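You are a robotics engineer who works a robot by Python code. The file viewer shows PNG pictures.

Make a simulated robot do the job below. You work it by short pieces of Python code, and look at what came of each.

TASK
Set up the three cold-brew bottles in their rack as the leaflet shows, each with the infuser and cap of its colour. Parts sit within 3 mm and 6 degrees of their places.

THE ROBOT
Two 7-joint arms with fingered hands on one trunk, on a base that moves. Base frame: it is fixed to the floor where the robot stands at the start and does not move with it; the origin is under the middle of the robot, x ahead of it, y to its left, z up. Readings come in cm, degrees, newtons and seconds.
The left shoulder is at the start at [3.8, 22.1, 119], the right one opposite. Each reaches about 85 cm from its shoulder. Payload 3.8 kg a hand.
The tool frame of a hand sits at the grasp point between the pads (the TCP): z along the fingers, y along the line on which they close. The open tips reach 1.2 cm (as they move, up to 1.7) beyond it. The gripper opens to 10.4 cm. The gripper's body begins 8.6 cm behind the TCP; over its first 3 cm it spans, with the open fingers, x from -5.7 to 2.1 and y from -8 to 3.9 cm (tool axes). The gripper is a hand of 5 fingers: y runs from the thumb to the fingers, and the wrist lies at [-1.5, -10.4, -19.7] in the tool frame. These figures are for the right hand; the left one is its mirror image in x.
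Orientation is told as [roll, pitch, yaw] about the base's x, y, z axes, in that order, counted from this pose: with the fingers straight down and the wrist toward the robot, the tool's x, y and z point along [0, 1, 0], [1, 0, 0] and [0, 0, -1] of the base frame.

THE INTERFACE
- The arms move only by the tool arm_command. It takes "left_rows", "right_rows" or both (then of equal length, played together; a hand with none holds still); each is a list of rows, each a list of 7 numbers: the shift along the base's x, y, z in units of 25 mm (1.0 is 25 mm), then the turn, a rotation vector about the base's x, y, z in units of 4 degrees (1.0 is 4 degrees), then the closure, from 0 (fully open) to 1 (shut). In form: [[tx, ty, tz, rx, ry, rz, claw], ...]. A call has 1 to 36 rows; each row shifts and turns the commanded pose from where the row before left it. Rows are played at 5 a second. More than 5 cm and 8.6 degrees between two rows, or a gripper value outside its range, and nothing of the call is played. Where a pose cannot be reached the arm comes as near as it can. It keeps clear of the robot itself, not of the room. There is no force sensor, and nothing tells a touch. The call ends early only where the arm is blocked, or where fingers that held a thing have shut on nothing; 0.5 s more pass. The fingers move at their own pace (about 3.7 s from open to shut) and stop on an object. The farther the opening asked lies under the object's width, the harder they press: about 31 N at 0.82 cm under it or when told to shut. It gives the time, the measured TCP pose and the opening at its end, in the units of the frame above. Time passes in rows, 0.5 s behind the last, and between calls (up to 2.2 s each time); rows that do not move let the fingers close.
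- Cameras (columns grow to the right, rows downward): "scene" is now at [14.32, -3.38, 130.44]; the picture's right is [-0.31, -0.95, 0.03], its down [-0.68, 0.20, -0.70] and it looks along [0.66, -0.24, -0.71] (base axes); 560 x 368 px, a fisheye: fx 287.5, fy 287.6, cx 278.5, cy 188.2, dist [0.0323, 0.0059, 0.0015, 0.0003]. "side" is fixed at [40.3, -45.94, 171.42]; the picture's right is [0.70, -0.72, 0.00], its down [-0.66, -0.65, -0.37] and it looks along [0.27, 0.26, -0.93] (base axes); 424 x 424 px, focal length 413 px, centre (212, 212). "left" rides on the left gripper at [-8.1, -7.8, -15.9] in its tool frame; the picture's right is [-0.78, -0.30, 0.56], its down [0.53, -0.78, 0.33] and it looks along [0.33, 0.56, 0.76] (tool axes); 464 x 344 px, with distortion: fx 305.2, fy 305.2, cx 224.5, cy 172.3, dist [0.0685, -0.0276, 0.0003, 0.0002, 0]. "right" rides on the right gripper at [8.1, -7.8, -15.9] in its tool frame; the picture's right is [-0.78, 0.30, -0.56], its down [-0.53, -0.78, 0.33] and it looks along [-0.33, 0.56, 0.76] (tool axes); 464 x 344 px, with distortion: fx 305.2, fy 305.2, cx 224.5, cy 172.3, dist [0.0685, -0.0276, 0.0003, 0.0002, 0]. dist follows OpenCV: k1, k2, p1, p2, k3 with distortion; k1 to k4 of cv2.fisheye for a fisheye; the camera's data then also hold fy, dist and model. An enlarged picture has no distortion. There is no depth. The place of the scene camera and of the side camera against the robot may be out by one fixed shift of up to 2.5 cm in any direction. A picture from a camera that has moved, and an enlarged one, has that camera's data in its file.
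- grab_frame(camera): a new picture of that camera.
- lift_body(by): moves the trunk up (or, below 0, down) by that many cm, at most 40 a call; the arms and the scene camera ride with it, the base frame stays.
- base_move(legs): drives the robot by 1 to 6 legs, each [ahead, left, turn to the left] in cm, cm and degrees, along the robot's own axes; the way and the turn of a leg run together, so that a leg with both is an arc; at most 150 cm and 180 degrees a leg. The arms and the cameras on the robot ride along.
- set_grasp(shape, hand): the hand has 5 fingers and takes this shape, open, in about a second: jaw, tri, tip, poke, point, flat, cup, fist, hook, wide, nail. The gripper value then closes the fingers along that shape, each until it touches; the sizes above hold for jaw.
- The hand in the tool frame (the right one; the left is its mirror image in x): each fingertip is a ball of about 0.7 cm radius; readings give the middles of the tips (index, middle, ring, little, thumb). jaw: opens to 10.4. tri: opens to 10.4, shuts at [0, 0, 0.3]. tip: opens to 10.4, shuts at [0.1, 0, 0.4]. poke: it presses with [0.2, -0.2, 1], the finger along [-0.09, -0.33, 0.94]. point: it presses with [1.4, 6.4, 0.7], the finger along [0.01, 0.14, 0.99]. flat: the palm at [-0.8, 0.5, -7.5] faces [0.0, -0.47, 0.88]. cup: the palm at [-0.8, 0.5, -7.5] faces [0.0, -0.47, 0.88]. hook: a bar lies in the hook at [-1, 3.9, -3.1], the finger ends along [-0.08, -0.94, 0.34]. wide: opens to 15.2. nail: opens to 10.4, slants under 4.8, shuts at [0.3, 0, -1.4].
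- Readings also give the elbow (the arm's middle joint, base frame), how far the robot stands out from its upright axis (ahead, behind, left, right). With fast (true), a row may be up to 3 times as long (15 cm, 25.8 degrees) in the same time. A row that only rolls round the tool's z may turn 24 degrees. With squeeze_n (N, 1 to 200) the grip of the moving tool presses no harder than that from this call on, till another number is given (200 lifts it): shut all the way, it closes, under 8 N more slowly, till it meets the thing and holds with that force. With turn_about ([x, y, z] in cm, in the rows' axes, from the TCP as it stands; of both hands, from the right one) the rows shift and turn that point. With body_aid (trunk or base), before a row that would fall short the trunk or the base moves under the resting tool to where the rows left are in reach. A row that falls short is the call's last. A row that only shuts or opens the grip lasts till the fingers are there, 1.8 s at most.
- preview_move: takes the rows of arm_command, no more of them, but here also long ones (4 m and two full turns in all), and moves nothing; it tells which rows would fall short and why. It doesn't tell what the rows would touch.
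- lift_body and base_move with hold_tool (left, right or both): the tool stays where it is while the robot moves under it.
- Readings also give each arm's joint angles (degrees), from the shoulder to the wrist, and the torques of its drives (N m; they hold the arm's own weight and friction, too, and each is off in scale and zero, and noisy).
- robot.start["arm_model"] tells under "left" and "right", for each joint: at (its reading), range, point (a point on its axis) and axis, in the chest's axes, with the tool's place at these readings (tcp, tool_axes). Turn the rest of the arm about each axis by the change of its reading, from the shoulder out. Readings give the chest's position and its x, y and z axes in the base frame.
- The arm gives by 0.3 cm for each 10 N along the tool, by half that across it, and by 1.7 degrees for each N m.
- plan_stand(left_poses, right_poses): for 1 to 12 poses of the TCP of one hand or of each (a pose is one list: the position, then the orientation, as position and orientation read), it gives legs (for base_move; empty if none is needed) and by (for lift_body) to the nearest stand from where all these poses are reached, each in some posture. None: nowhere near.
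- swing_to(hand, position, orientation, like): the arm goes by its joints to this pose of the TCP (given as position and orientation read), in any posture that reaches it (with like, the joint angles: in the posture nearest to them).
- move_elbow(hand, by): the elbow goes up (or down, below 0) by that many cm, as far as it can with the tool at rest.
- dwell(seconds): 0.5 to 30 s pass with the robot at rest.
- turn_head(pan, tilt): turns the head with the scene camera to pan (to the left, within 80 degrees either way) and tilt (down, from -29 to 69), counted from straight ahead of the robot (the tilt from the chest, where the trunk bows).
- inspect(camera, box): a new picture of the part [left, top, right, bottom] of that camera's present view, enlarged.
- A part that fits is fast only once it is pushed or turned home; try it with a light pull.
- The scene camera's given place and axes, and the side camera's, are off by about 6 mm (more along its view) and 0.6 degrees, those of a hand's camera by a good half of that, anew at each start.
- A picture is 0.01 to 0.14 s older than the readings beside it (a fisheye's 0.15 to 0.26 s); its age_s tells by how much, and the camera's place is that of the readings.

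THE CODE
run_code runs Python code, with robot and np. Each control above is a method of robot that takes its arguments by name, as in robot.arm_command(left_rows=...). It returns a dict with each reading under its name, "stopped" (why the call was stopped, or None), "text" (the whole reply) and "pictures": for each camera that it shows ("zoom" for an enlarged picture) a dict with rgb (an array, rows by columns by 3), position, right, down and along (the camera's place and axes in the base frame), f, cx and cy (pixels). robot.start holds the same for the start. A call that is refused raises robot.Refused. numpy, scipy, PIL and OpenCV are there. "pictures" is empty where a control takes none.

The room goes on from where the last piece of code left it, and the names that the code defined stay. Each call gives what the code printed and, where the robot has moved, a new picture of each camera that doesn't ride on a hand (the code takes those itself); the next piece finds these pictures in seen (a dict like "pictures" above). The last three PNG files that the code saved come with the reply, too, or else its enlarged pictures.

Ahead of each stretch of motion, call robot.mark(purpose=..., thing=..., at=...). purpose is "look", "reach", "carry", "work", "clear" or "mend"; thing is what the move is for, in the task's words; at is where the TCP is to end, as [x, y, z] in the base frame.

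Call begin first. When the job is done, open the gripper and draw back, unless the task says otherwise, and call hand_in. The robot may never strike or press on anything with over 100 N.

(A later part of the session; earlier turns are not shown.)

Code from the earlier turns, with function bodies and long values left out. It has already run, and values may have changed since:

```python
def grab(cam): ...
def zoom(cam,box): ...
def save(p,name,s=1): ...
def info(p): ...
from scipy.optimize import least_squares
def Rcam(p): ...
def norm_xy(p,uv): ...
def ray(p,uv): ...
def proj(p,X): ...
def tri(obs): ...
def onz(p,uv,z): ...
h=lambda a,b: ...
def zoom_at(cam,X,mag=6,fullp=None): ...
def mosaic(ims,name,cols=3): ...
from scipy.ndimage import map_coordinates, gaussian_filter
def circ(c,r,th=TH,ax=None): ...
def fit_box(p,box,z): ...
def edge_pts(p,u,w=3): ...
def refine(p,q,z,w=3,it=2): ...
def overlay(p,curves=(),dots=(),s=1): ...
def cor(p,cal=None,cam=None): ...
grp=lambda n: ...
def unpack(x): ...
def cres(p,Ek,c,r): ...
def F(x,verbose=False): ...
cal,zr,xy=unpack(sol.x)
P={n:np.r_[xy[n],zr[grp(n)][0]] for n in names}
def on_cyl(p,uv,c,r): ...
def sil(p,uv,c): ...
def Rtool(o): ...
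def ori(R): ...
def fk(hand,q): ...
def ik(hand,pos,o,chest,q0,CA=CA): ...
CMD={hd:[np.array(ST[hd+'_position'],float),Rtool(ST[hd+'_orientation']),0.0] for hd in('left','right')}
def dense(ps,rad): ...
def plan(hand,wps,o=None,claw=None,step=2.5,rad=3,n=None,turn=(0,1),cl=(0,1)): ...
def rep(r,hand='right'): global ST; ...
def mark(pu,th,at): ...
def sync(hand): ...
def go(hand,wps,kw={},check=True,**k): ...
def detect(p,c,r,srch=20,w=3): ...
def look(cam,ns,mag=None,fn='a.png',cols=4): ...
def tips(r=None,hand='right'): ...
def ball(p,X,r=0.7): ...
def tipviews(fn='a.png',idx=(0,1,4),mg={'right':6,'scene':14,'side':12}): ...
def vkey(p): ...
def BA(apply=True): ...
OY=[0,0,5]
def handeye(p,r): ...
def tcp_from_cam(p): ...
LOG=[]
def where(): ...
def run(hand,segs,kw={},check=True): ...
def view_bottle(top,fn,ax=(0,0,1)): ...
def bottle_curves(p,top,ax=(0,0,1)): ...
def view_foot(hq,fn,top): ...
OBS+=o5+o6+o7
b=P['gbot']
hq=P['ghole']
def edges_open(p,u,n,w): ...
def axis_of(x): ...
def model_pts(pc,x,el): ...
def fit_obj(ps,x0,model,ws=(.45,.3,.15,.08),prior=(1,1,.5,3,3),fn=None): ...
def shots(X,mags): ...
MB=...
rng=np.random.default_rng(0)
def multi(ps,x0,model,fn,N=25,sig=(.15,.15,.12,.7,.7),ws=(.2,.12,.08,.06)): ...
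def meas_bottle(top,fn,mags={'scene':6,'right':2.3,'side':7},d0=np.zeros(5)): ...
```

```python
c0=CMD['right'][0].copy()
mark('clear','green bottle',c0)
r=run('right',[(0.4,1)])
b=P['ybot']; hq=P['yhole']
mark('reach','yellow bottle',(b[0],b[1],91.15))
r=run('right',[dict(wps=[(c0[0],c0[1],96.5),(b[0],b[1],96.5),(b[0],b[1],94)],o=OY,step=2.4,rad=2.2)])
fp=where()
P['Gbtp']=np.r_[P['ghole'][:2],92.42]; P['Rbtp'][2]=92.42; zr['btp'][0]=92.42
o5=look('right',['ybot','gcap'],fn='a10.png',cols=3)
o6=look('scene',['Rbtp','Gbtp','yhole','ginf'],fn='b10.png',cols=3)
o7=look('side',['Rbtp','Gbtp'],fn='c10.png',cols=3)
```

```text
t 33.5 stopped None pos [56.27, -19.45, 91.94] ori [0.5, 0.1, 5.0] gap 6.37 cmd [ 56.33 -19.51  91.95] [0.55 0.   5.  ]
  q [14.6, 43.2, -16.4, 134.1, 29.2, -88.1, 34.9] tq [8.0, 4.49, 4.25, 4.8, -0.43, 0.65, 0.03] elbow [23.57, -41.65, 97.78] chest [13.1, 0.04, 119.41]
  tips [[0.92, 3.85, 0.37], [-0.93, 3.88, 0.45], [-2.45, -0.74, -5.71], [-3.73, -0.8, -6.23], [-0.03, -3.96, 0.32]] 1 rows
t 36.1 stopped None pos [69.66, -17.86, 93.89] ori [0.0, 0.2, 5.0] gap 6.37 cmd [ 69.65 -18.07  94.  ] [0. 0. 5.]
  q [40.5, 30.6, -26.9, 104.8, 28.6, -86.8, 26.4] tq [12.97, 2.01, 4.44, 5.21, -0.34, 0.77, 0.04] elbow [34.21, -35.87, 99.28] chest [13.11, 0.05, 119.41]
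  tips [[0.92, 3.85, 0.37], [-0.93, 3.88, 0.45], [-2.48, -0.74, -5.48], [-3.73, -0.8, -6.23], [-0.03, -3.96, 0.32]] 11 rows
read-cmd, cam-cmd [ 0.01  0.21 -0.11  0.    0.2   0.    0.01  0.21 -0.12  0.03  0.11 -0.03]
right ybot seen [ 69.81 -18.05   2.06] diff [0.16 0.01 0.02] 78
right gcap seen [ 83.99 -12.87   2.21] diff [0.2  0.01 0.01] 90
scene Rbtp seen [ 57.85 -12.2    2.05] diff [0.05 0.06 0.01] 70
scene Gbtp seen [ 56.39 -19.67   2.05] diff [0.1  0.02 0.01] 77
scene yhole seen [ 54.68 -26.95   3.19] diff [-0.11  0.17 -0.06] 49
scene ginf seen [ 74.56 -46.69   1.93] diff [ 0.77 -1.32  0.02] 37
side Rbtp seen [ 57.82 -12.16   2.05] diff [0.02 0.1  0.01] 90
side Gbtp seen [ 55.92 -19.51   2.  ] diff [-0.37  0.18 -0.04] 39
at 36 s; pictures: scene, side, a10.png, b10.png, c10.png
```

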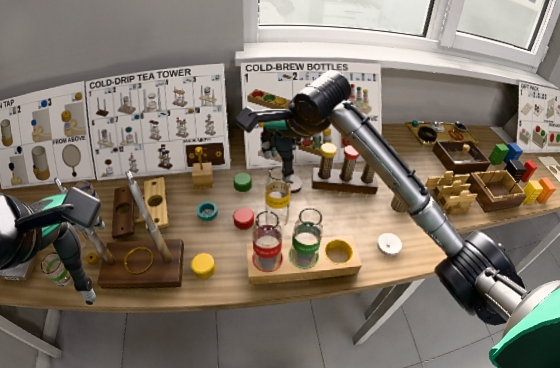

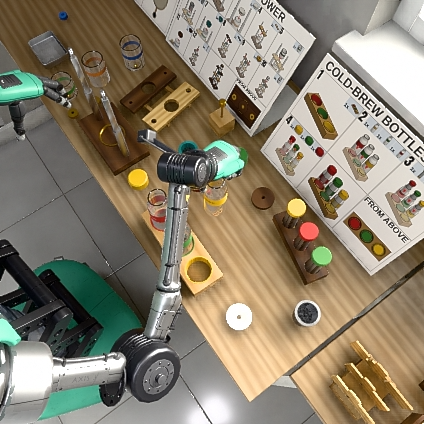

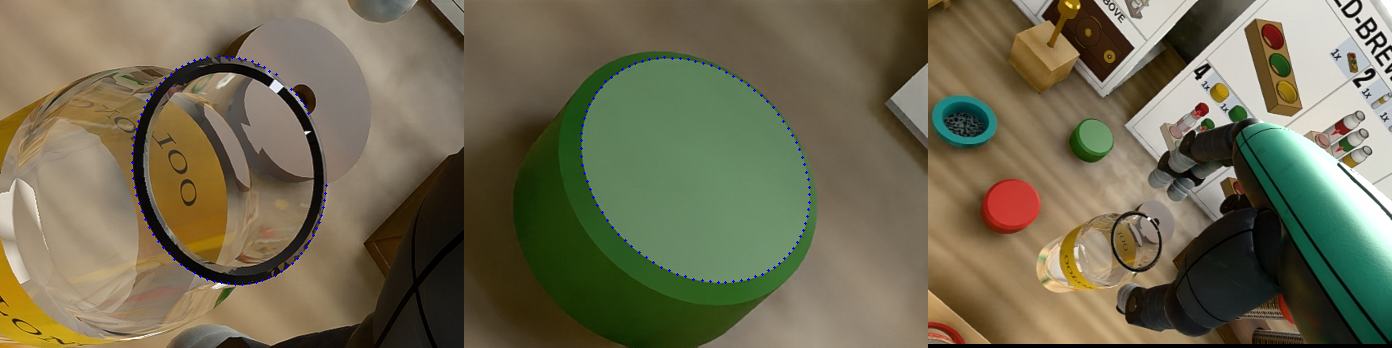

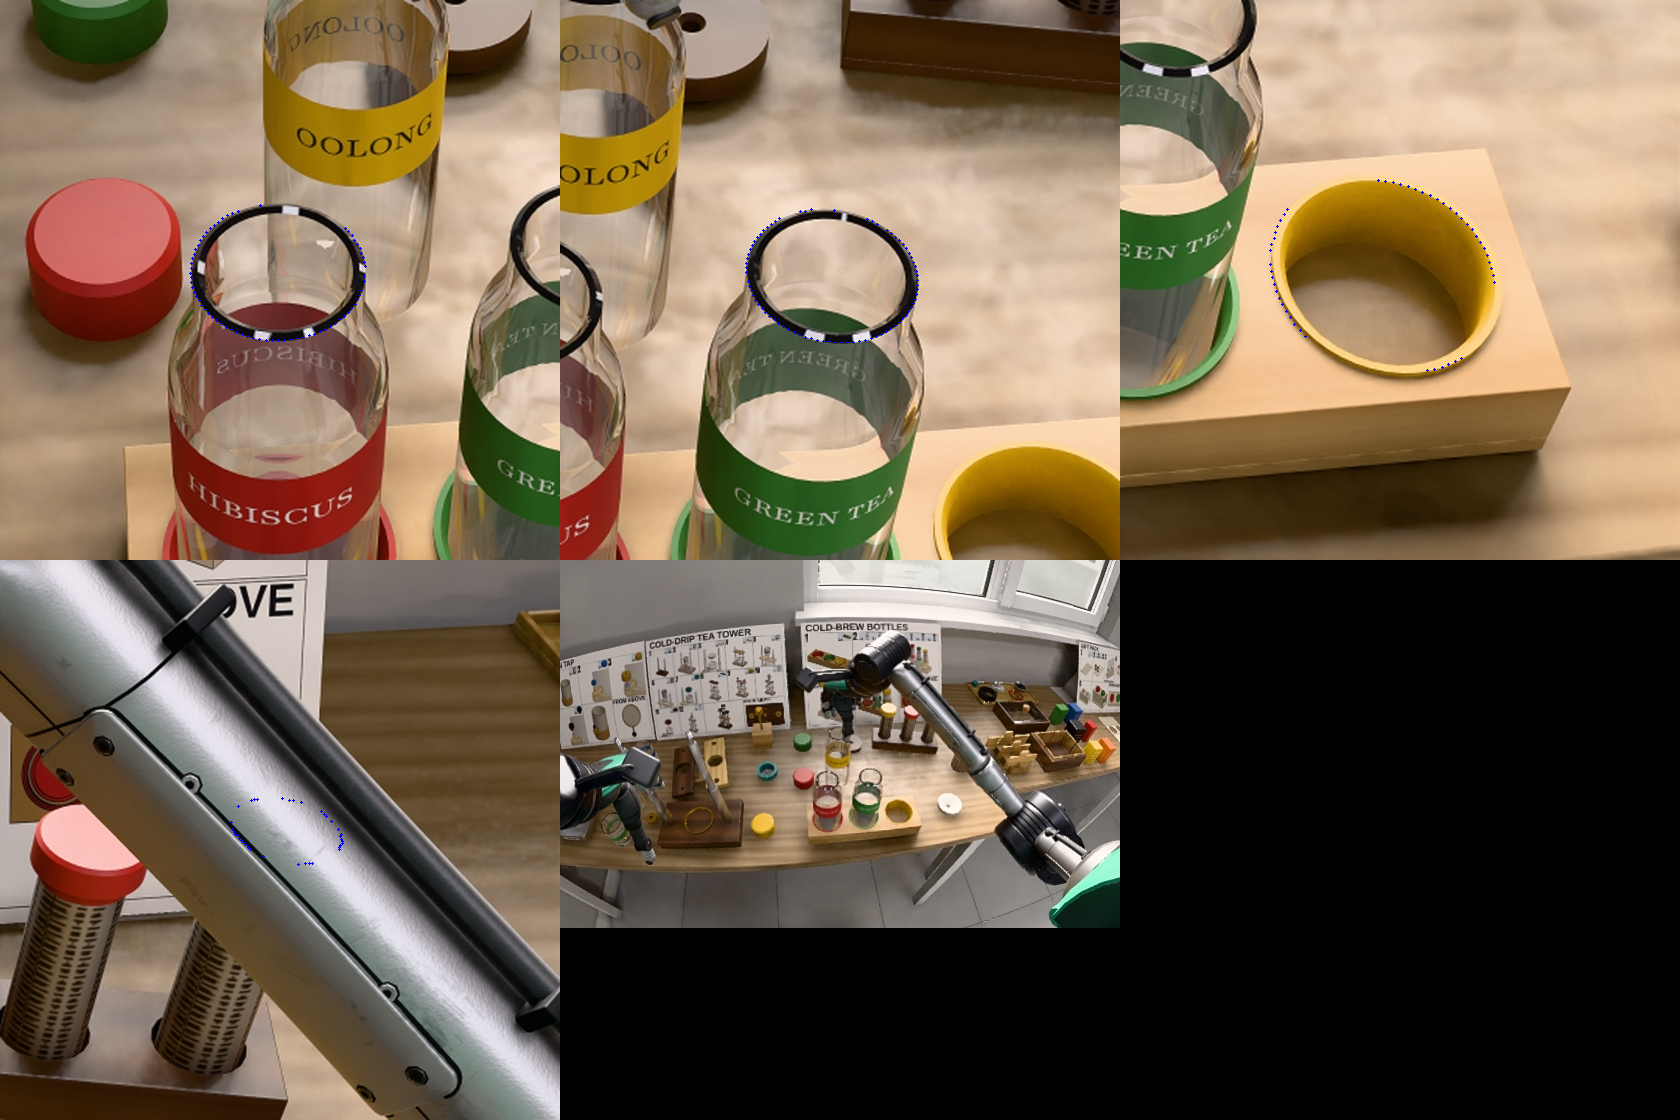

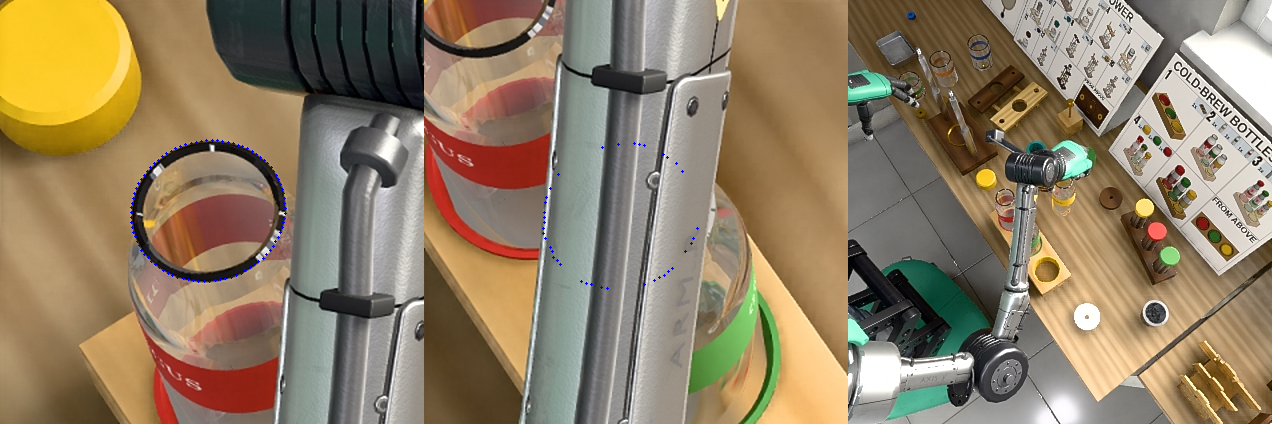

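```python
OBS+=o5+o6[:2]
g=b[:2]+[.05,-.1]
r=run('right',[dict(wps=[(*g,91.15)],claw=0.48,step=1.2),(1,2)])
assert 2.7<r['right_finger_gap']<3.6
fp=where()
o=look('right',['ybot'],fn='a11.png',cols=2)
mark('carry','yellow bottle',(hq[0],hq[1],91.9))
r=run('right',[dict(wps=[(*g,97.2),(62.5,-26.8,97),(hq[0],hq[1],96.8),(hq[0],hq[1],95.9)],step=2,rad=[1.8,4,.8])])
fp=where()
x,foot=meas_bottle(np.r_[hq[:2],b[2]+4.7],'m4.png')
```

```text
t 39.2 stopped None pos [69.78, -17.91, 91.16] ori [0.1, 0.2, 5.0] gap 2.91 cmd [ 69.7  -18.17  91.15] [0. 0. 5.]
  q [37.7, 30.9, -27.4, 103.7, 27.4, -83.0, 26.3] tq [13.54, 2.45, 4.59, 5.65, -0.31, 0.73, 0.04] elbow [32.88, -35.71, 98.36] chest [13.12, 0.04, 119.41]
  tips [[1.02, 2.2, 0.41], [-0.95, 2.29, 0.43], [-2.48, -0.78, -6.14], [-3.57, -0.8, -6.77], [0.03, -2.5, 0.3]] 6 rows
read-cmd, cam-cmd [ 0.08  0.26  0.01  0.1   0.2   0.   -0.09  0.06  0.    0.1   0.16 -0.03]
right ybot seen [ 69.7  -18.04   2.01] diff [ 0.05  0.03 -0.03] 67
t 43.2 stopped None pos [54.85, -27.02, 95.9] ori [0.1, 0.2, 5.0] gap 2.91 cmd [ 54.78 -27.12  95.9 ] [0. 0. 5.]
  q [4.4, 48.2, 6.0, 136.7, 43.1, -88.8, 25.8] tq [7.96, 6.88, 4.76, 4.0, -0.38, 0.83, 0.06] elbow [19.92, -44.17, 99.55] chest [13.11, 0.03, 119.41]
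  tips [[0.79, 2.24, 0.37], [-0.92, 2.27, 0.39], [-2.51, -0.38, -6.58], [-3.76, -0.56, -7.06], [0.08, -2.49, 0.32]] 18 rows
read-cmd, cam-cmd [ 0.07  0.1   0.    0.1   0.2   0.   -0.05  0.15 -0.06  0.06  0.08 -0.04]
    [ 54.96 -27.27  95.86   0.07  -0.23] 261
    [ 54.95 -27.27  95.87   0.02  -0.19] 258
    [ 54.79 -26.98  96.21  -0.17   0.48] 252
bottle top [ 54.96 -27.28  95.85] tilt [ 0.06 -0.23] foot [ 54.95 -27.22  80.45] top-exp [ 0.18 -0.15 -0.49] foot-exp [ 0.16 -0.09] 246
at 43 s; pictures: scene, side, a11.png, m4.png
```

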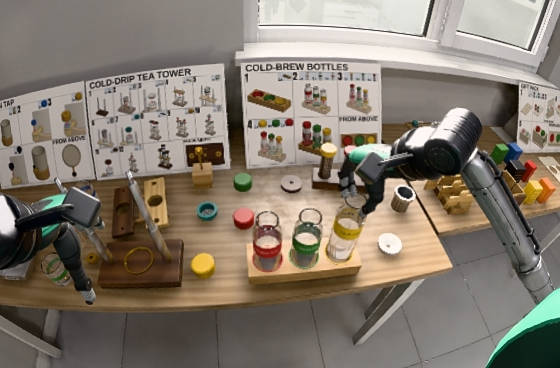

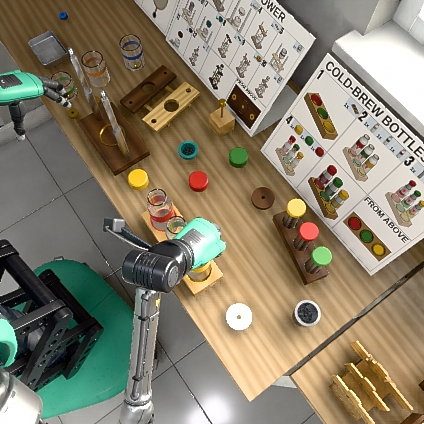

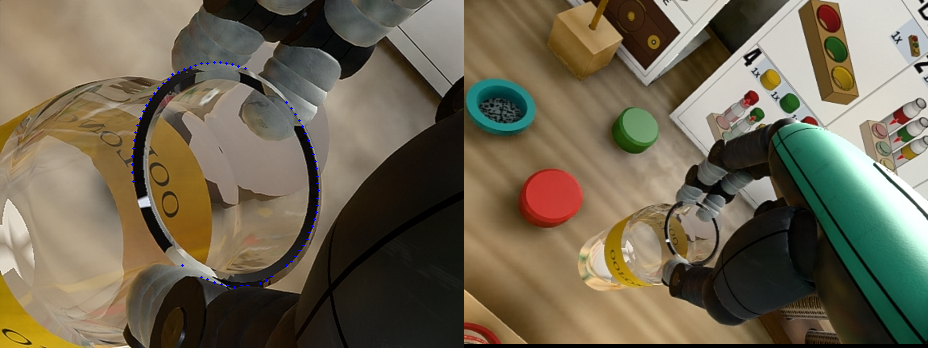

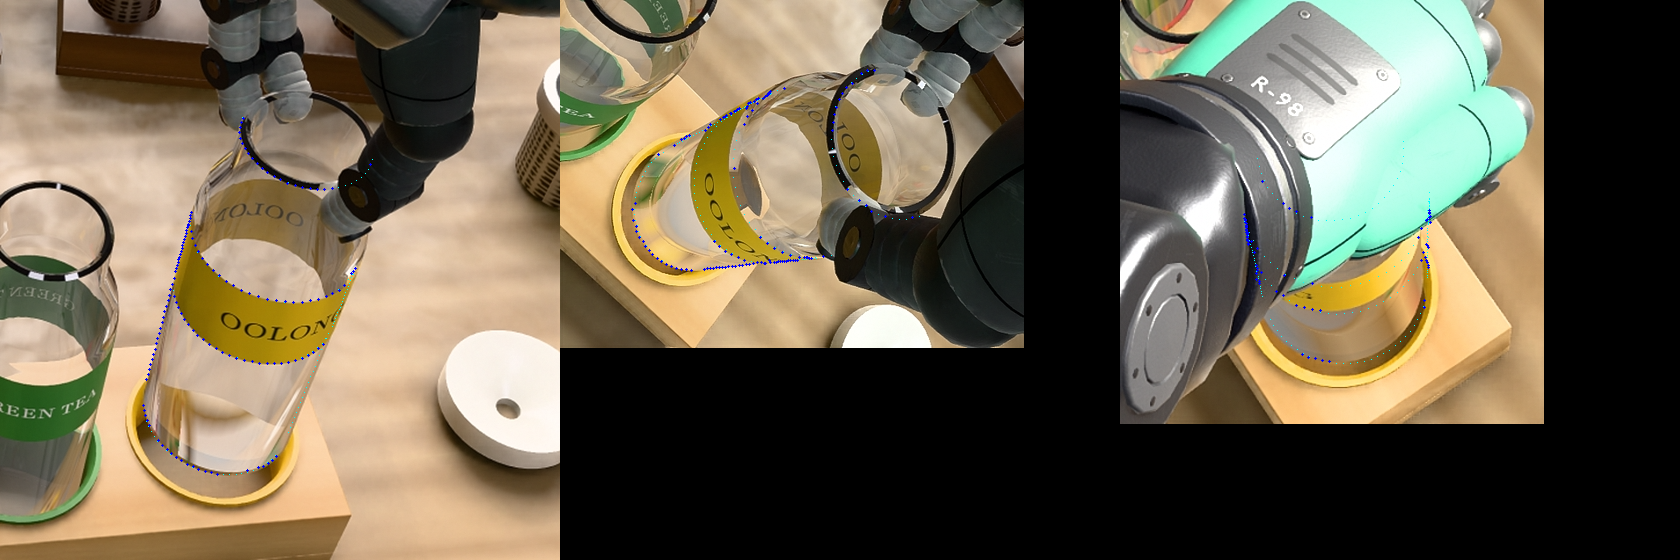

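```python
ps=view_foot(hq,'c12.png',np.r_[hq[:2],96.3])
x,n=fit_obj(ps,np.r_[hq[:2],96.3,0,0],MB[2:],ws=(.15,.1,.06),prior=(.2,.2,.03,1,1),fn='d12.png'); print(x,n,x[:3]-15.4*axis_of(x)-hq)
```

```text
[ 54.62 -27.03  96.25  -0.83   0.3 ] 183 [0.06 0.02 0.83]
at 43 s; pictures: c12.png, d12.png
```

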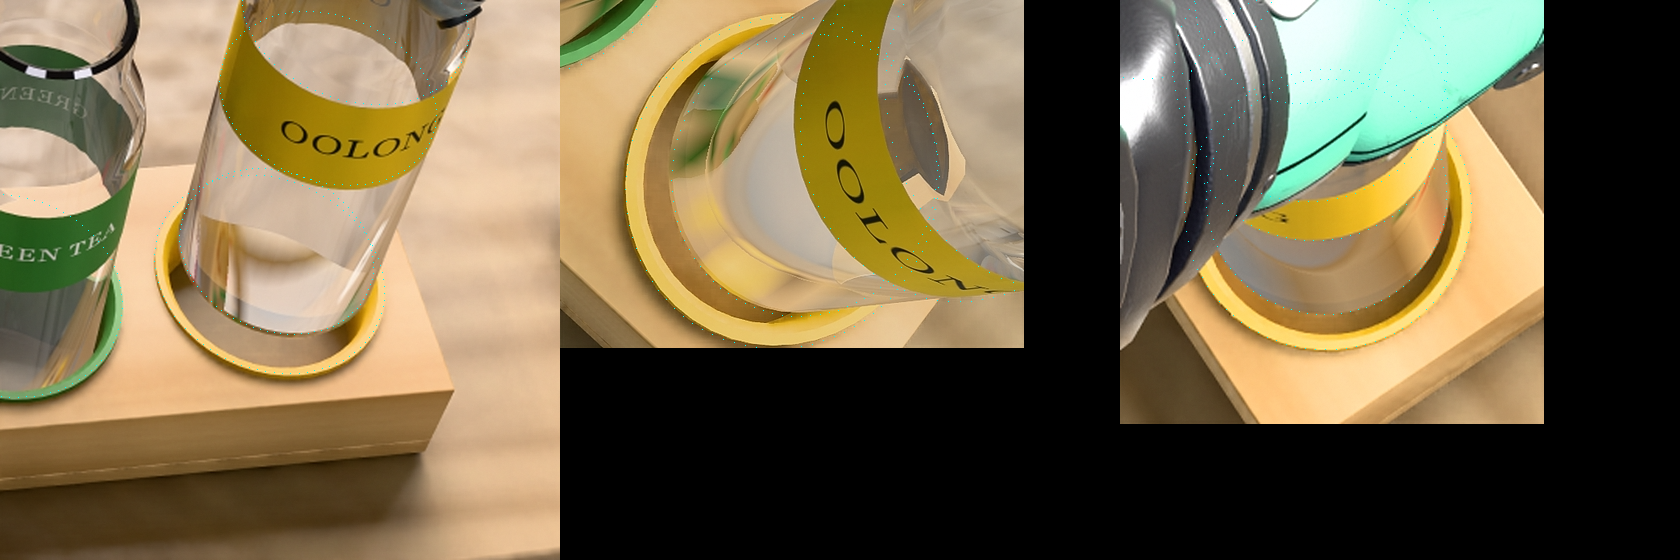

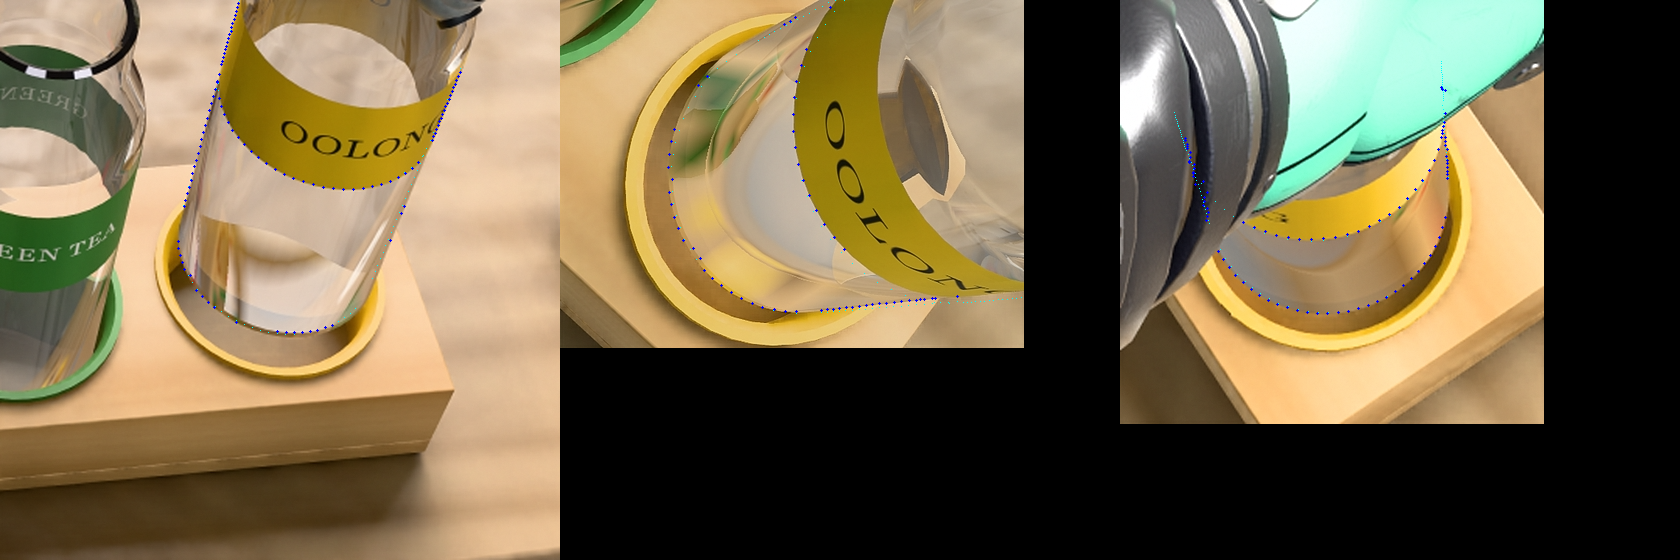

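```python
r=run('right',[dict(wps=[(hq[0]-.05,hq[1],91.9)],step=0.8)])
fp=where()
assert abs(r['right_position'][2]-91.9)<0.35
c0=CMD['right'][0].copy()
mark('clear','yellow bottle',c0)
r=run('right',[(0.4,1)])
b=P['rinf']
mark('reach','red infuser',(b[0],b[1],88.25))
r=run('right',[dict(wps=[(c0[0],c0[1],96.5),(b[0],b[1],94.5),(b[0],b[1],91)],o=OY,claw=0.42,step=2.6,rad=2.2)])
fp=where()
P['Ybtp']=np.r_[P['yhole'][:2],92.42]
o5=look('right',['rinf','yinf'],fn='a13.png',cols=3)
o6=look('scene',['Rbtp','Gbtp','Ybtp','rcap','gcap'],fn='b13.png',cols=3)
o7=look('side',['Rbtp','Gbtp','Ybtp'],fn='c13.png',cols=4)
```

```text
t 45.1 stopped None pos [54.77, -26.93, 92.07] ori [0.0, 0.1, 5.0] gap 2.88 cmd [ 54.73 -27.12  91.9 ] [0. 0. 5.]
  q [-1.5, 46.6, 4.7, 135.5, 38.2, -82.8, 24.6] tq [5.95, 6.34, 3.7, 4.3, -0.17, 0.48, 0.08] elbow [17.63, -43.53, 98.59] chest [13.07, 0.05, 119.41]
  tips [[0.82, 2.21, 0.4], [-0.92, 2.27, 0.39], [-2.51, -0.38, -6.58], [-3.76, -0.56, -7.06], [-0.11, -2.57, 0.25]] 8 rows
read-cmd, cam-cmd [ 0.04  0.19  0.17  0.    0.1   0.   -0.11  0.05 -0.    0.1   0.15  0.01]
t 46.7 stopped None pos [54.77, -27.04, 91.89] ori [0.1, 0.2, 5.0] gap 6.32 cmd [ 54.73 -27.12  91.9 ] [0. 0. 5.]
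  q [-1.6, 46.6, 4.6, 135.4, 38.2, -82.6, 24.5] tq [6.38, 6.82, 4.47, 4.66, -0.29, 0.69, 0.04] elbow [17.63, -43.53, 98.59] chest [13.1, 0.04, 119.41]
  tips [[0.9, 3.8, 0.43], [-0.85, 3.86, 0.37], [-2.52, -0.62, -5.6], [-3.74, -0.82, -6.28], [0.01, -4.04, 0.27]] 1 rows
t 50.7 stopped None pos [76.11, -39.9, 90.91] ori [0.1, 0.2, 5.0] gap 6.18 cmd [ 76.21 -39.88  91.  ] [0. 0. 5.]
  q [44.7, 39.6, -13.9, 73.2, 44.9, -70.8, -5.3] tq [14.16, 7.32, 4.45, 5.94, 0.09, 0.77, 0.05] elbow [33.64, -40.09, 103.11] chest [13.1, 0.04, 119.41]
  tips [[0.97, 3.71, 0.38], [-0.85, 3.86, 0.37], [-2.46, -0.71, -5.58], [-3.68, -0.7, -6.2], [-0.02, -3.96, 0.31]] 17 rows
read-cmd, cam-cmd [-0.1  -0.02 -0.09  0.1   0.2   0.   -0.23 -0.1  -0.23  0.04  0.05 -0.06]
right rinf seen [ 76.14 -39.97   1.89] diff [-0.06 -0.09 -0.01] 76
right yinf seen [ 78.55 -34.5    1.89] diff [-0.07 -0.11 -0.01] 70
scene Rbtp seen [ 57.83 -12.22   2.05] diff [0.03 0.04 0.01] 76
scene Gbtp seen [ 56.37 -19.69   2.05] diff [0.08 0.   0.01] 76
scene Ybtp seen [ 54.67 -27.13   2.04] diff [-0.11 -0.01 -0.  ] 79
scene rcap seen [ 71.48 -10.29   2.21] diff [-0.05  0.01  0.01] 78
scene gcap seen [ 83.7  -12.87   2.2 ] diff [-0.09  0.02 -0.01] 90
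side Rbtp seen [ 57.82 -12.16   2.04] diff [0.02 0.1  0.  ] 90
side Gbtp seen [ 56.36 -19.62   2.05] diff [0.07 0.07 0.01] 88
side Ybtp seen [ 54.68 -27.07   2.05] diff [-0.11  0.06  0.01] 90
at 51 s; pictures: scene, side, a13.png, b13.png, c13.png
```

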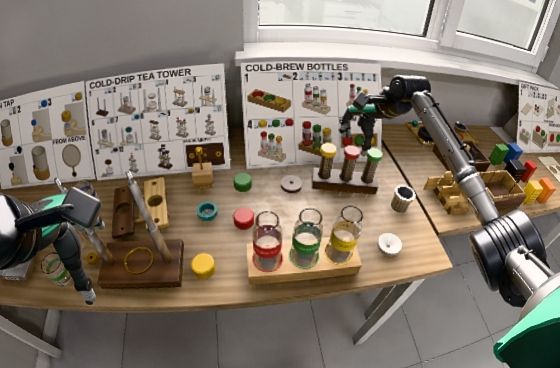

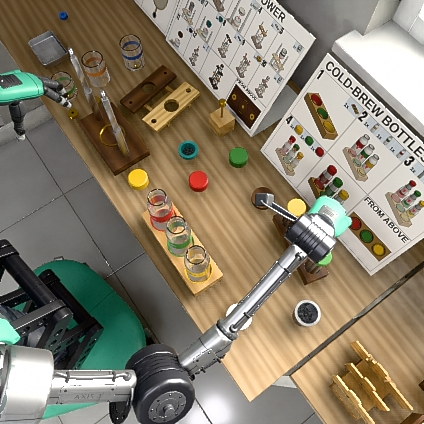

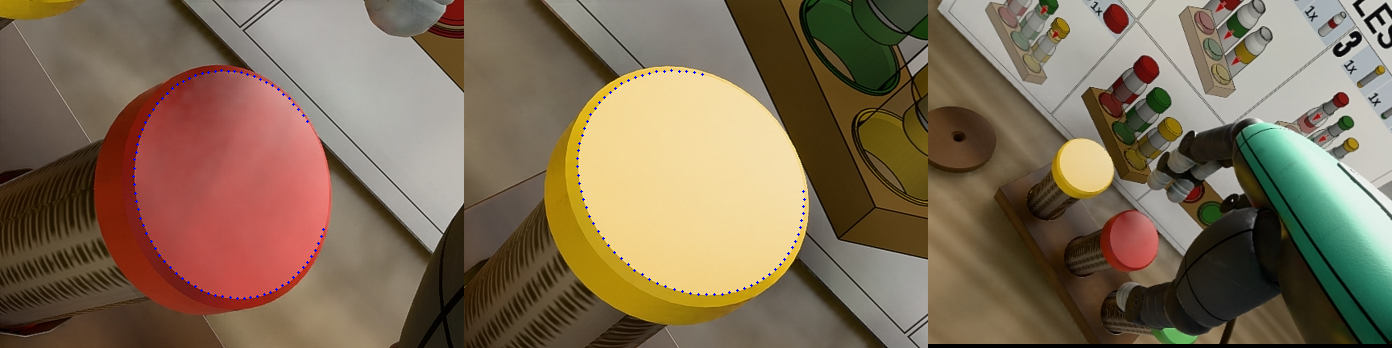

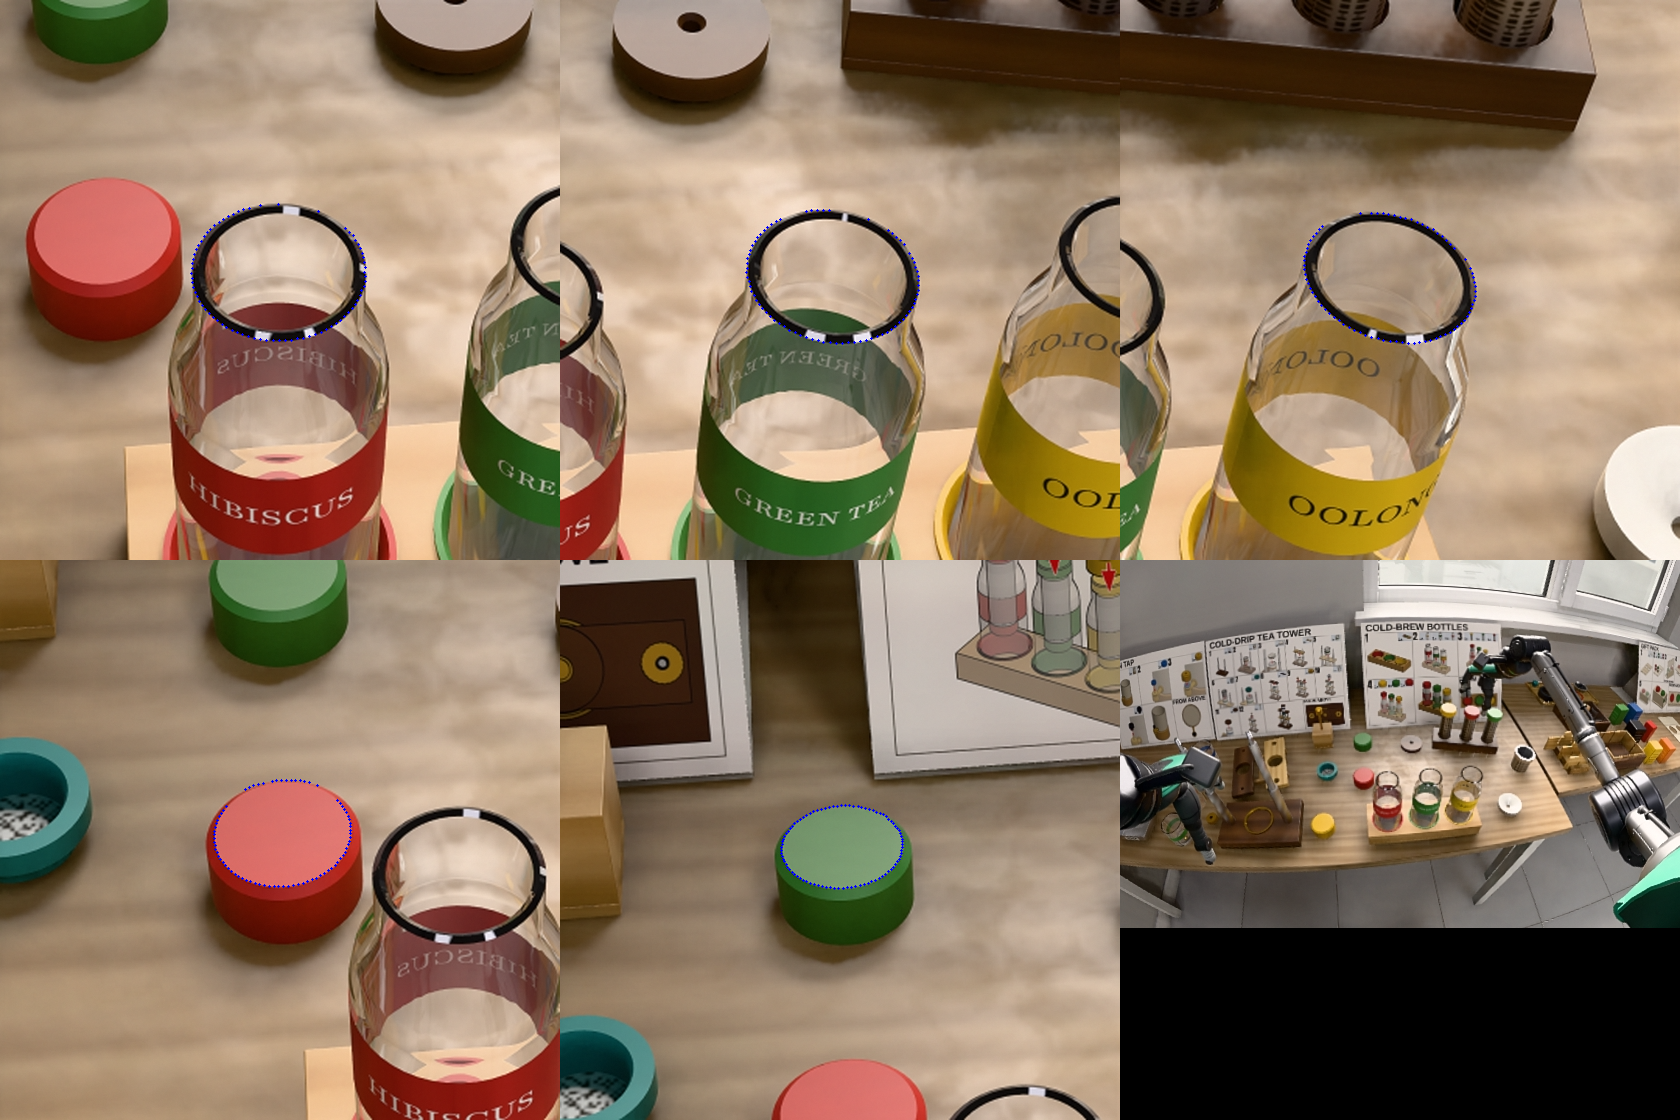

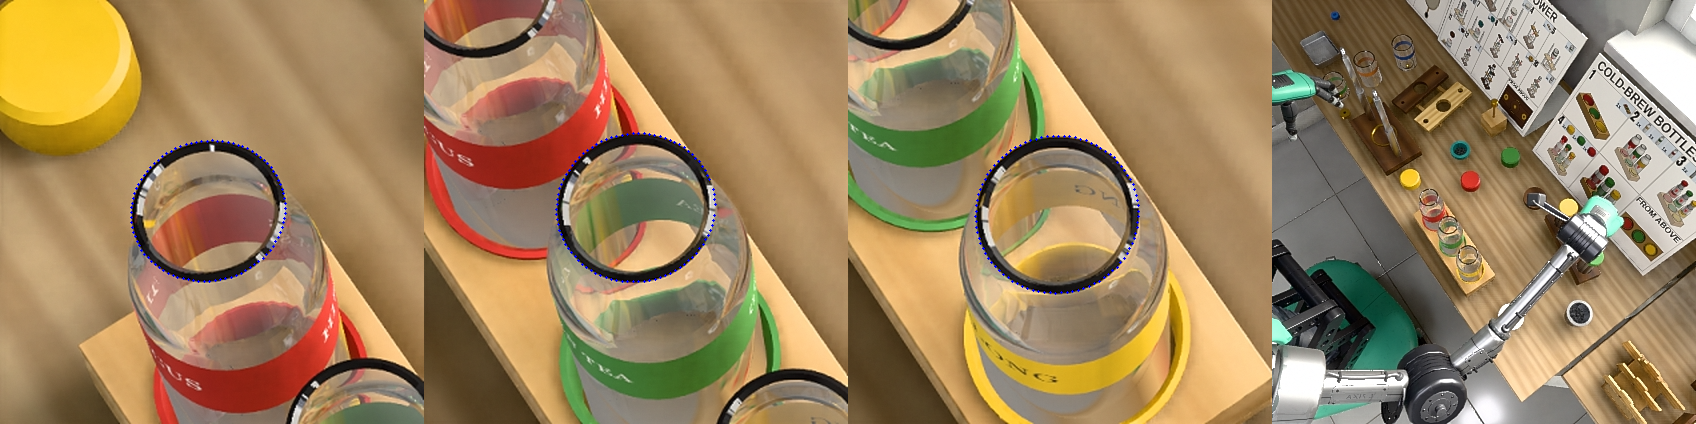

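```python
OBS+=o5+o6+o7
BA()
print(np.mean(LOG,0))
b=P['rinf']; g=b[:2]+[.08,-.02]
r=run('right',[dict(wps=[(*g,b[2]-0.15)],claw=0.48,step=1.2),(1,2)],kw=dict(squeeze_n=15))
assert 2.8<r['right_finger_gap']<3.9
fp=where()
o=look('right',['rinf'],fn='a14.png',cols=2)
ps=shots(b-[0,0,3],{'scene':10}); save(ps[0],'b14.png')
```

```text
tip right [0.13 0.  ]
  tip right [-0.01 -0.03]
  tip right [0.19 0.08]
  tip scene [ 0.   -0.01]
  tip scene [-0.03  0.06]
  tip scene [ 0.06 -0.06]
  tip right [-0.08  0.01]
  tip right [-0.07 -0.13]
  tip right [-0.1  -0.01]
  tip scene [0.02 0.09]
  tip scene [-0.06 -0.03]
  tip scene [-0.01  0.05]
{'side': array([-0.23, -0.93, -1.21, -0.02, -0.01,  0.18]), 'scene': array([-0.05, -1.05, -0.2 ,  0.13, -0.06,  0.1 ]), 'left': array([ 0.02, -0.  ,  0.15,  0.34, -0.05,  0.04]), 'right': array([-0.24, -0.3 ,  0.08,  0.06, -0.13,  0.17])}
{'bot': array([91.57,  2.05]), 'btp': array([92.48,  2.05]), 'cap': array([78.68,  2.2 ]), 'hole': array([79.96,  3.25]), 'inf': array([88.38,  1.91])}
{'Gbtp': array([ 56.4 , -19.67]), 'Rbtp': array([ 57.88, -12.21]), 'Ybtp': array([ 54.7 , -27.12]), 'gbot': array([ 63.2 , -33.87]), 'gcap': array([ 83.9 , -12.94]), 'ghole': array([ 56.35, -19.7 ]), 'ginf': array([ 73.82, -45.45]), 'rbot': array([ 66.54, -25.75]), 'rcap': array([ 71.63, -10.32]), 'rhole': array([ 57.87, -12.26]), 'rinf': array([ 76.25, -39.97]), 'ybot': array([ 69.73, -18.1 ]), 'ycap': array([61.21,  1.22]), 'yhole': array([ 54.82, -27.15]), 'yinf': array([ 78.68, -34.48])}
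sd [0.04 0.04 0.09 0.07 0.07 0.07 0.08 0.   0.09 0.   0.1  0.   0.09 0.01 0.09 0.   0.06 0.05 0.06 0.05 0.06 0.06 0.06 0.05 0.09 0.06 0.06 0.05 0.08 0.07 0.06
 0.05 0.07 0.05 0.06 0.05 0.07 0.06 0.06 0.05 0.07 0.06 0.06 0.06 0.08 0.06]
[[ 0.   -0.    0.    0.02 -0.    0.  ]
 [-0.02  0.03 -0.02 -0.    0.   -0.01]
 [ 0.05 -0.02 -0.   -0.01  0.07  0.05]
 [-0.03 -0.01  0.    0.03 -0.05  0.01]
 [-0.02  0.01  0.02 -0.05 -0.02 -0.03]
 [-0.    0.07  0.01 -0.08 -0.03 -0.01]
 [ 0.01 -0.05 -0.01  0.08  0.01  0.02]
 [-0.    0.   -0.    0.03 -0.    0.01]
 [ 0.   -0.02  0.01  0.02  0.    0.01]
 [-0.01 -0.02  0.    0.03  0.01 -0.01]
 [ 0.01  0.01 -0.01  0.04  0.01  0.01]]
[ 0.03  0.08 -0.02  0.07  0.15 -0.05 -0.05 -0.03 -0.09  0.03  0.08 -0.03]
t 53.7 stopped None pos [76.15, -39.87, 88.05] ori [0.1, 0.1, 5.0] gap 3.26 cmd [ 76.33 -39.99  88.23] [0. 0. 5.]
  q [43.0, 38.6, -14.2, 71.1, 44.5, -67.2, -6.4] tq [14.47, 6.68, 4.35, 5.84, 0.1, 0.76, 0.06] elbow [33.64, -39.58, 102.11] chest [13.11, 0.04, 119.41]
  tips [[0.91, 2.3, 0.42], [-0.84, 2.24, 0.42], [-2.53, -0.66, -6.22], [-3.57, -0.84, -6.66], [0.12, -2.52, 0.36]] 6 rows
read-cmd, cam-cmd [-0.18  0.12 -0.18  0.1   0.1   0.   -0.21 -0.05 -0.16 -0.03  0.08 -0.06]
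right rinf seen [ 76.21 -40.1    1.91] diff [-0.04 -0.13  0.01] 77
at 54 s; pictures: scene, side, a14.png, b14.png
```

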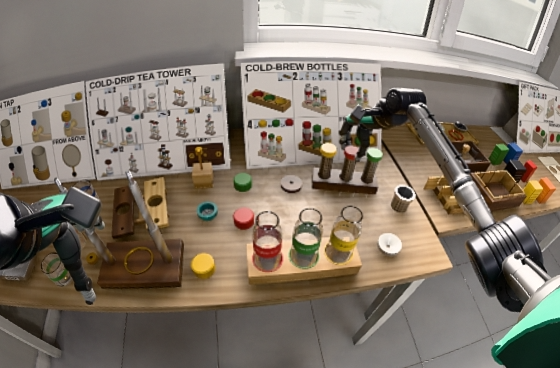

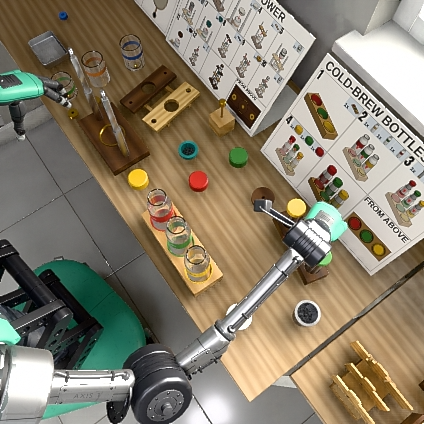

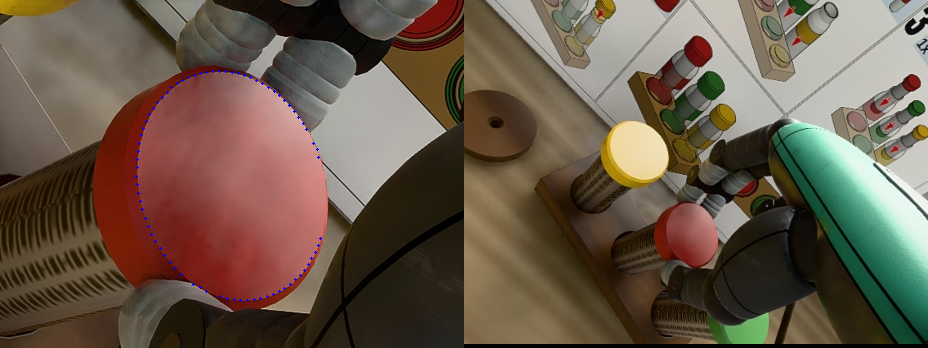

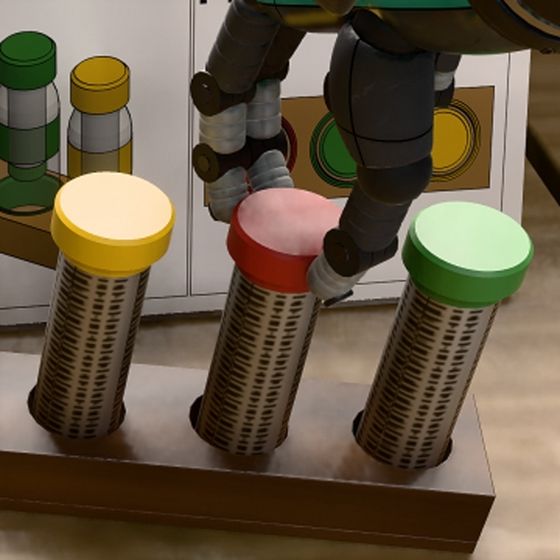

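```python
hq=P['Rbtp']
mark('carry','red infuser',(hq[0],hq[1],93.5))
r=run('right',[dict(wps=[(*g,103),(hq[0]+3,hq[1]-4.5,106.5),(hq[0],hq[1],106.2),(hq[0],hq[1],105.3)],step=2.6,rad=[7,3,.8])])
fp=where()
top=np.r_[hq[:2],105.55]
def inf_curves(p,top,L=11.6,ax=(0,0,1)):
    ax=np.array(ax,float); pc=cor(p)
    return [proj(pc,circ(top-ax*d,rr,ax=ax)) for d,rr in((0,1.9),(1.05,2.06),(L,1.5))]+[proj(pc,circ(P[n],2.05)) for n in('Rbtp','Gbtp','Ybtp')]
ps=shots(top-[0,0,7],{'scene':4.5,'right':2.3,'side':6})
mosaic([overlay(p,inf_curves(p,top)) for p in ps],'a15.png')
ps2=shots(hq+[0,0,1.5],{'scene':10,'right':6,'side':12})
mosaic([overlay(p,inf_curves(p,top)) for p in ps2],'b15.png')
```

```text
t 59.3 stopped None pos [57.84, -12.28, 105.29] ori [0.1, 0.2, 5.0] gap 3.3 cmd [ 57.88 -12.21 105.3 ] [0. 0. 5.]
  q [60.2, 42.4, -41.0, 129.4, 47.6, -104.9, 53.8] tq [11.47, 1.7, 5.53, 1.75, -0.62, 0.57, -0.02] elbow [37.15, -40.45, 107.46] chest [13.12, 0.05, 119.37]
  tips [[0.82, 2.23, 0.39], [-0.84, 2.24, 0.42], [-2.54, -0.35, -6.62], [-3.69, -0.71, -7.0], [-0.02, -2.65, 0.4]] 26 rows
read-cmd, cam-cmd [-0.04 -0.07 -0.01  0.1   0.2   0.    0.04  0.03  0.02  0.03  0.16 -0.06]
at 59 s; pictures: scene, side, a15.png, b15.png
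```

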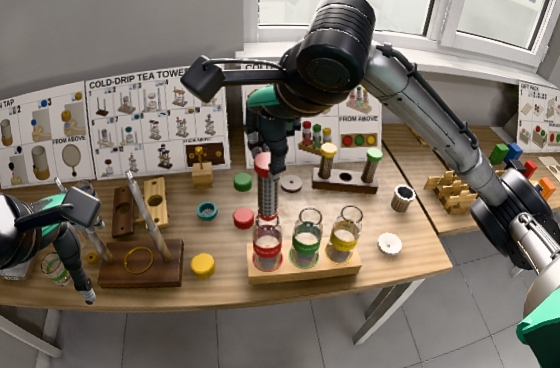

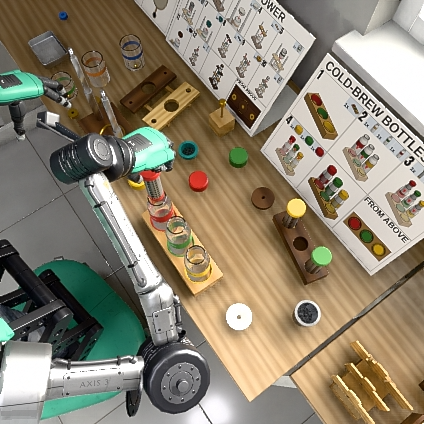

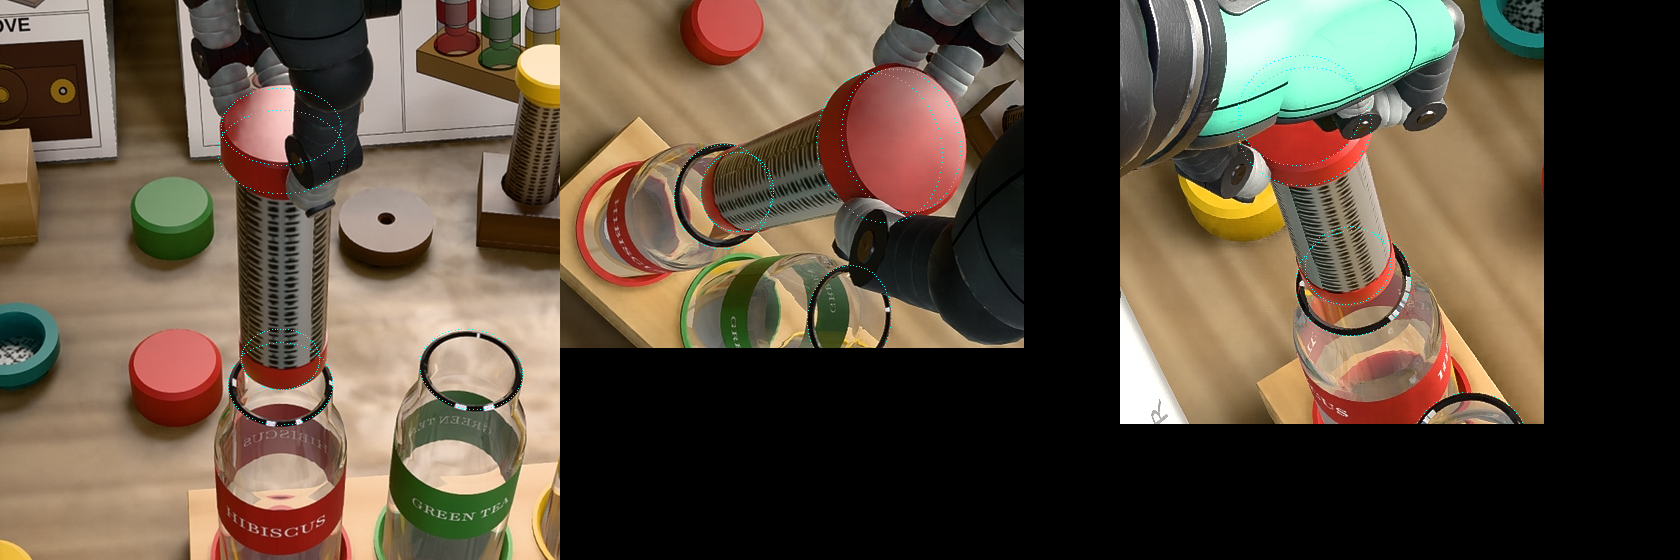

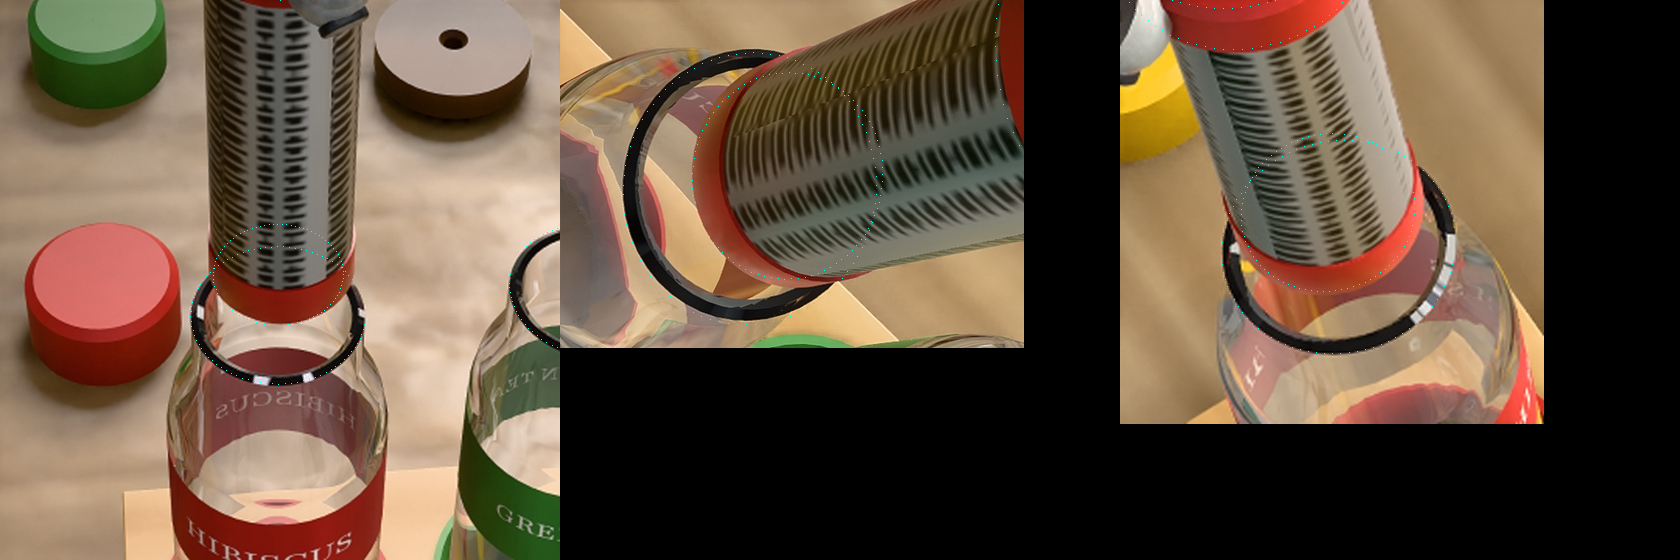

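```python
p=cor(ps2[0]); print([sil(p,uv,top) for uv in[(207,60),(361,60),(210,200),(355,200),(209,250),(354,250)]],on_cyl(p,(283,323),top,1.57),on_cyl(p,(283,288),top,1.53))
MI=[('c',0,1.9,-90,40),('c',1.05,2.06,-80,40),('c',11.5,1.57,-80,80),('c',10.5,1.53,-70,70),('l',3,10,1.53,1),('l',3,10,1.53,-1)]
def meas_inf(top,hq,fn):
    ps=shots(top-[0,0,7],{'scene':5.5,'right':2.6,'side':8}); 
    x,n=multi(ps,np.r_[top,0,0],MI,fn,sig=(.08,.08,.08,.5,.5),N=15); foot=x[:3]-11.5*axis_of(x)
    print('inf top',x[:3],'tilt',x[3:],'foot',foot,'top-target',x[:2]-hq[:2],'foot-target',foot-hq,n)
    for p in ps:
        y,n=fit_obj([p],np.r_[hq,0,0],[('c',0,2.05,-110,110)],ws=(.12,.08,.05),prior=(.3,.3,.001,.01,.01))
        f,m=fit_obj([p],np.r_[foot,0,0],[('c',0,1.57,-80,80),('l',-3,-1.2,1.53,1),('l',-3,-1.2,1.53,-1)],ws=(.15,.08,.05),prior=(.3,.3,.001,.01,.01))
        print('  ',p['cam'],'rim',y[:2]-hq[:2],n,'foot-rim',f[:2]-y[:2],m)
    return x,foot
x,foot=meas_inf(top,hq,'m5.png')
```

```text
[array([  1.5 , 100.94]), array([  1.69, 100.97]), array([ 1.53, 96.6 ]), array([ 1.68, 96.62]), array([ 1.59, 94.9 ]), array([ 1.71, 94.92])] 94.1287515825357 95.31777036802576
    [ 57.89 -12.22 105.58  -0.45  -0.09] 228
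    [ 57.9  -12.23 105.58  -0.24  -0.08] 219
    [ 57.9  -12.23 105.58  -0.27  -0.11] 216
inf top [ 57.9  -12.22 105.58] tilt [-0.4  -0.05] foot [ 57.98 -12.21  94.08] top-target [ 0.02 -0.01] foot-target [ 0.1  -0.    1.59] 234
   scene rim [-0.02  0.03] 34 foot-rim [ 0.03 -0.03] 47
   right rim [0.06 0.04] 35 foot-rim [-0.01 -0.  ] 43
   side rim [0. 0.] 35 foot-rim [ 0.04 -0.07] 47
at 59 s; pictures: m5.png
```

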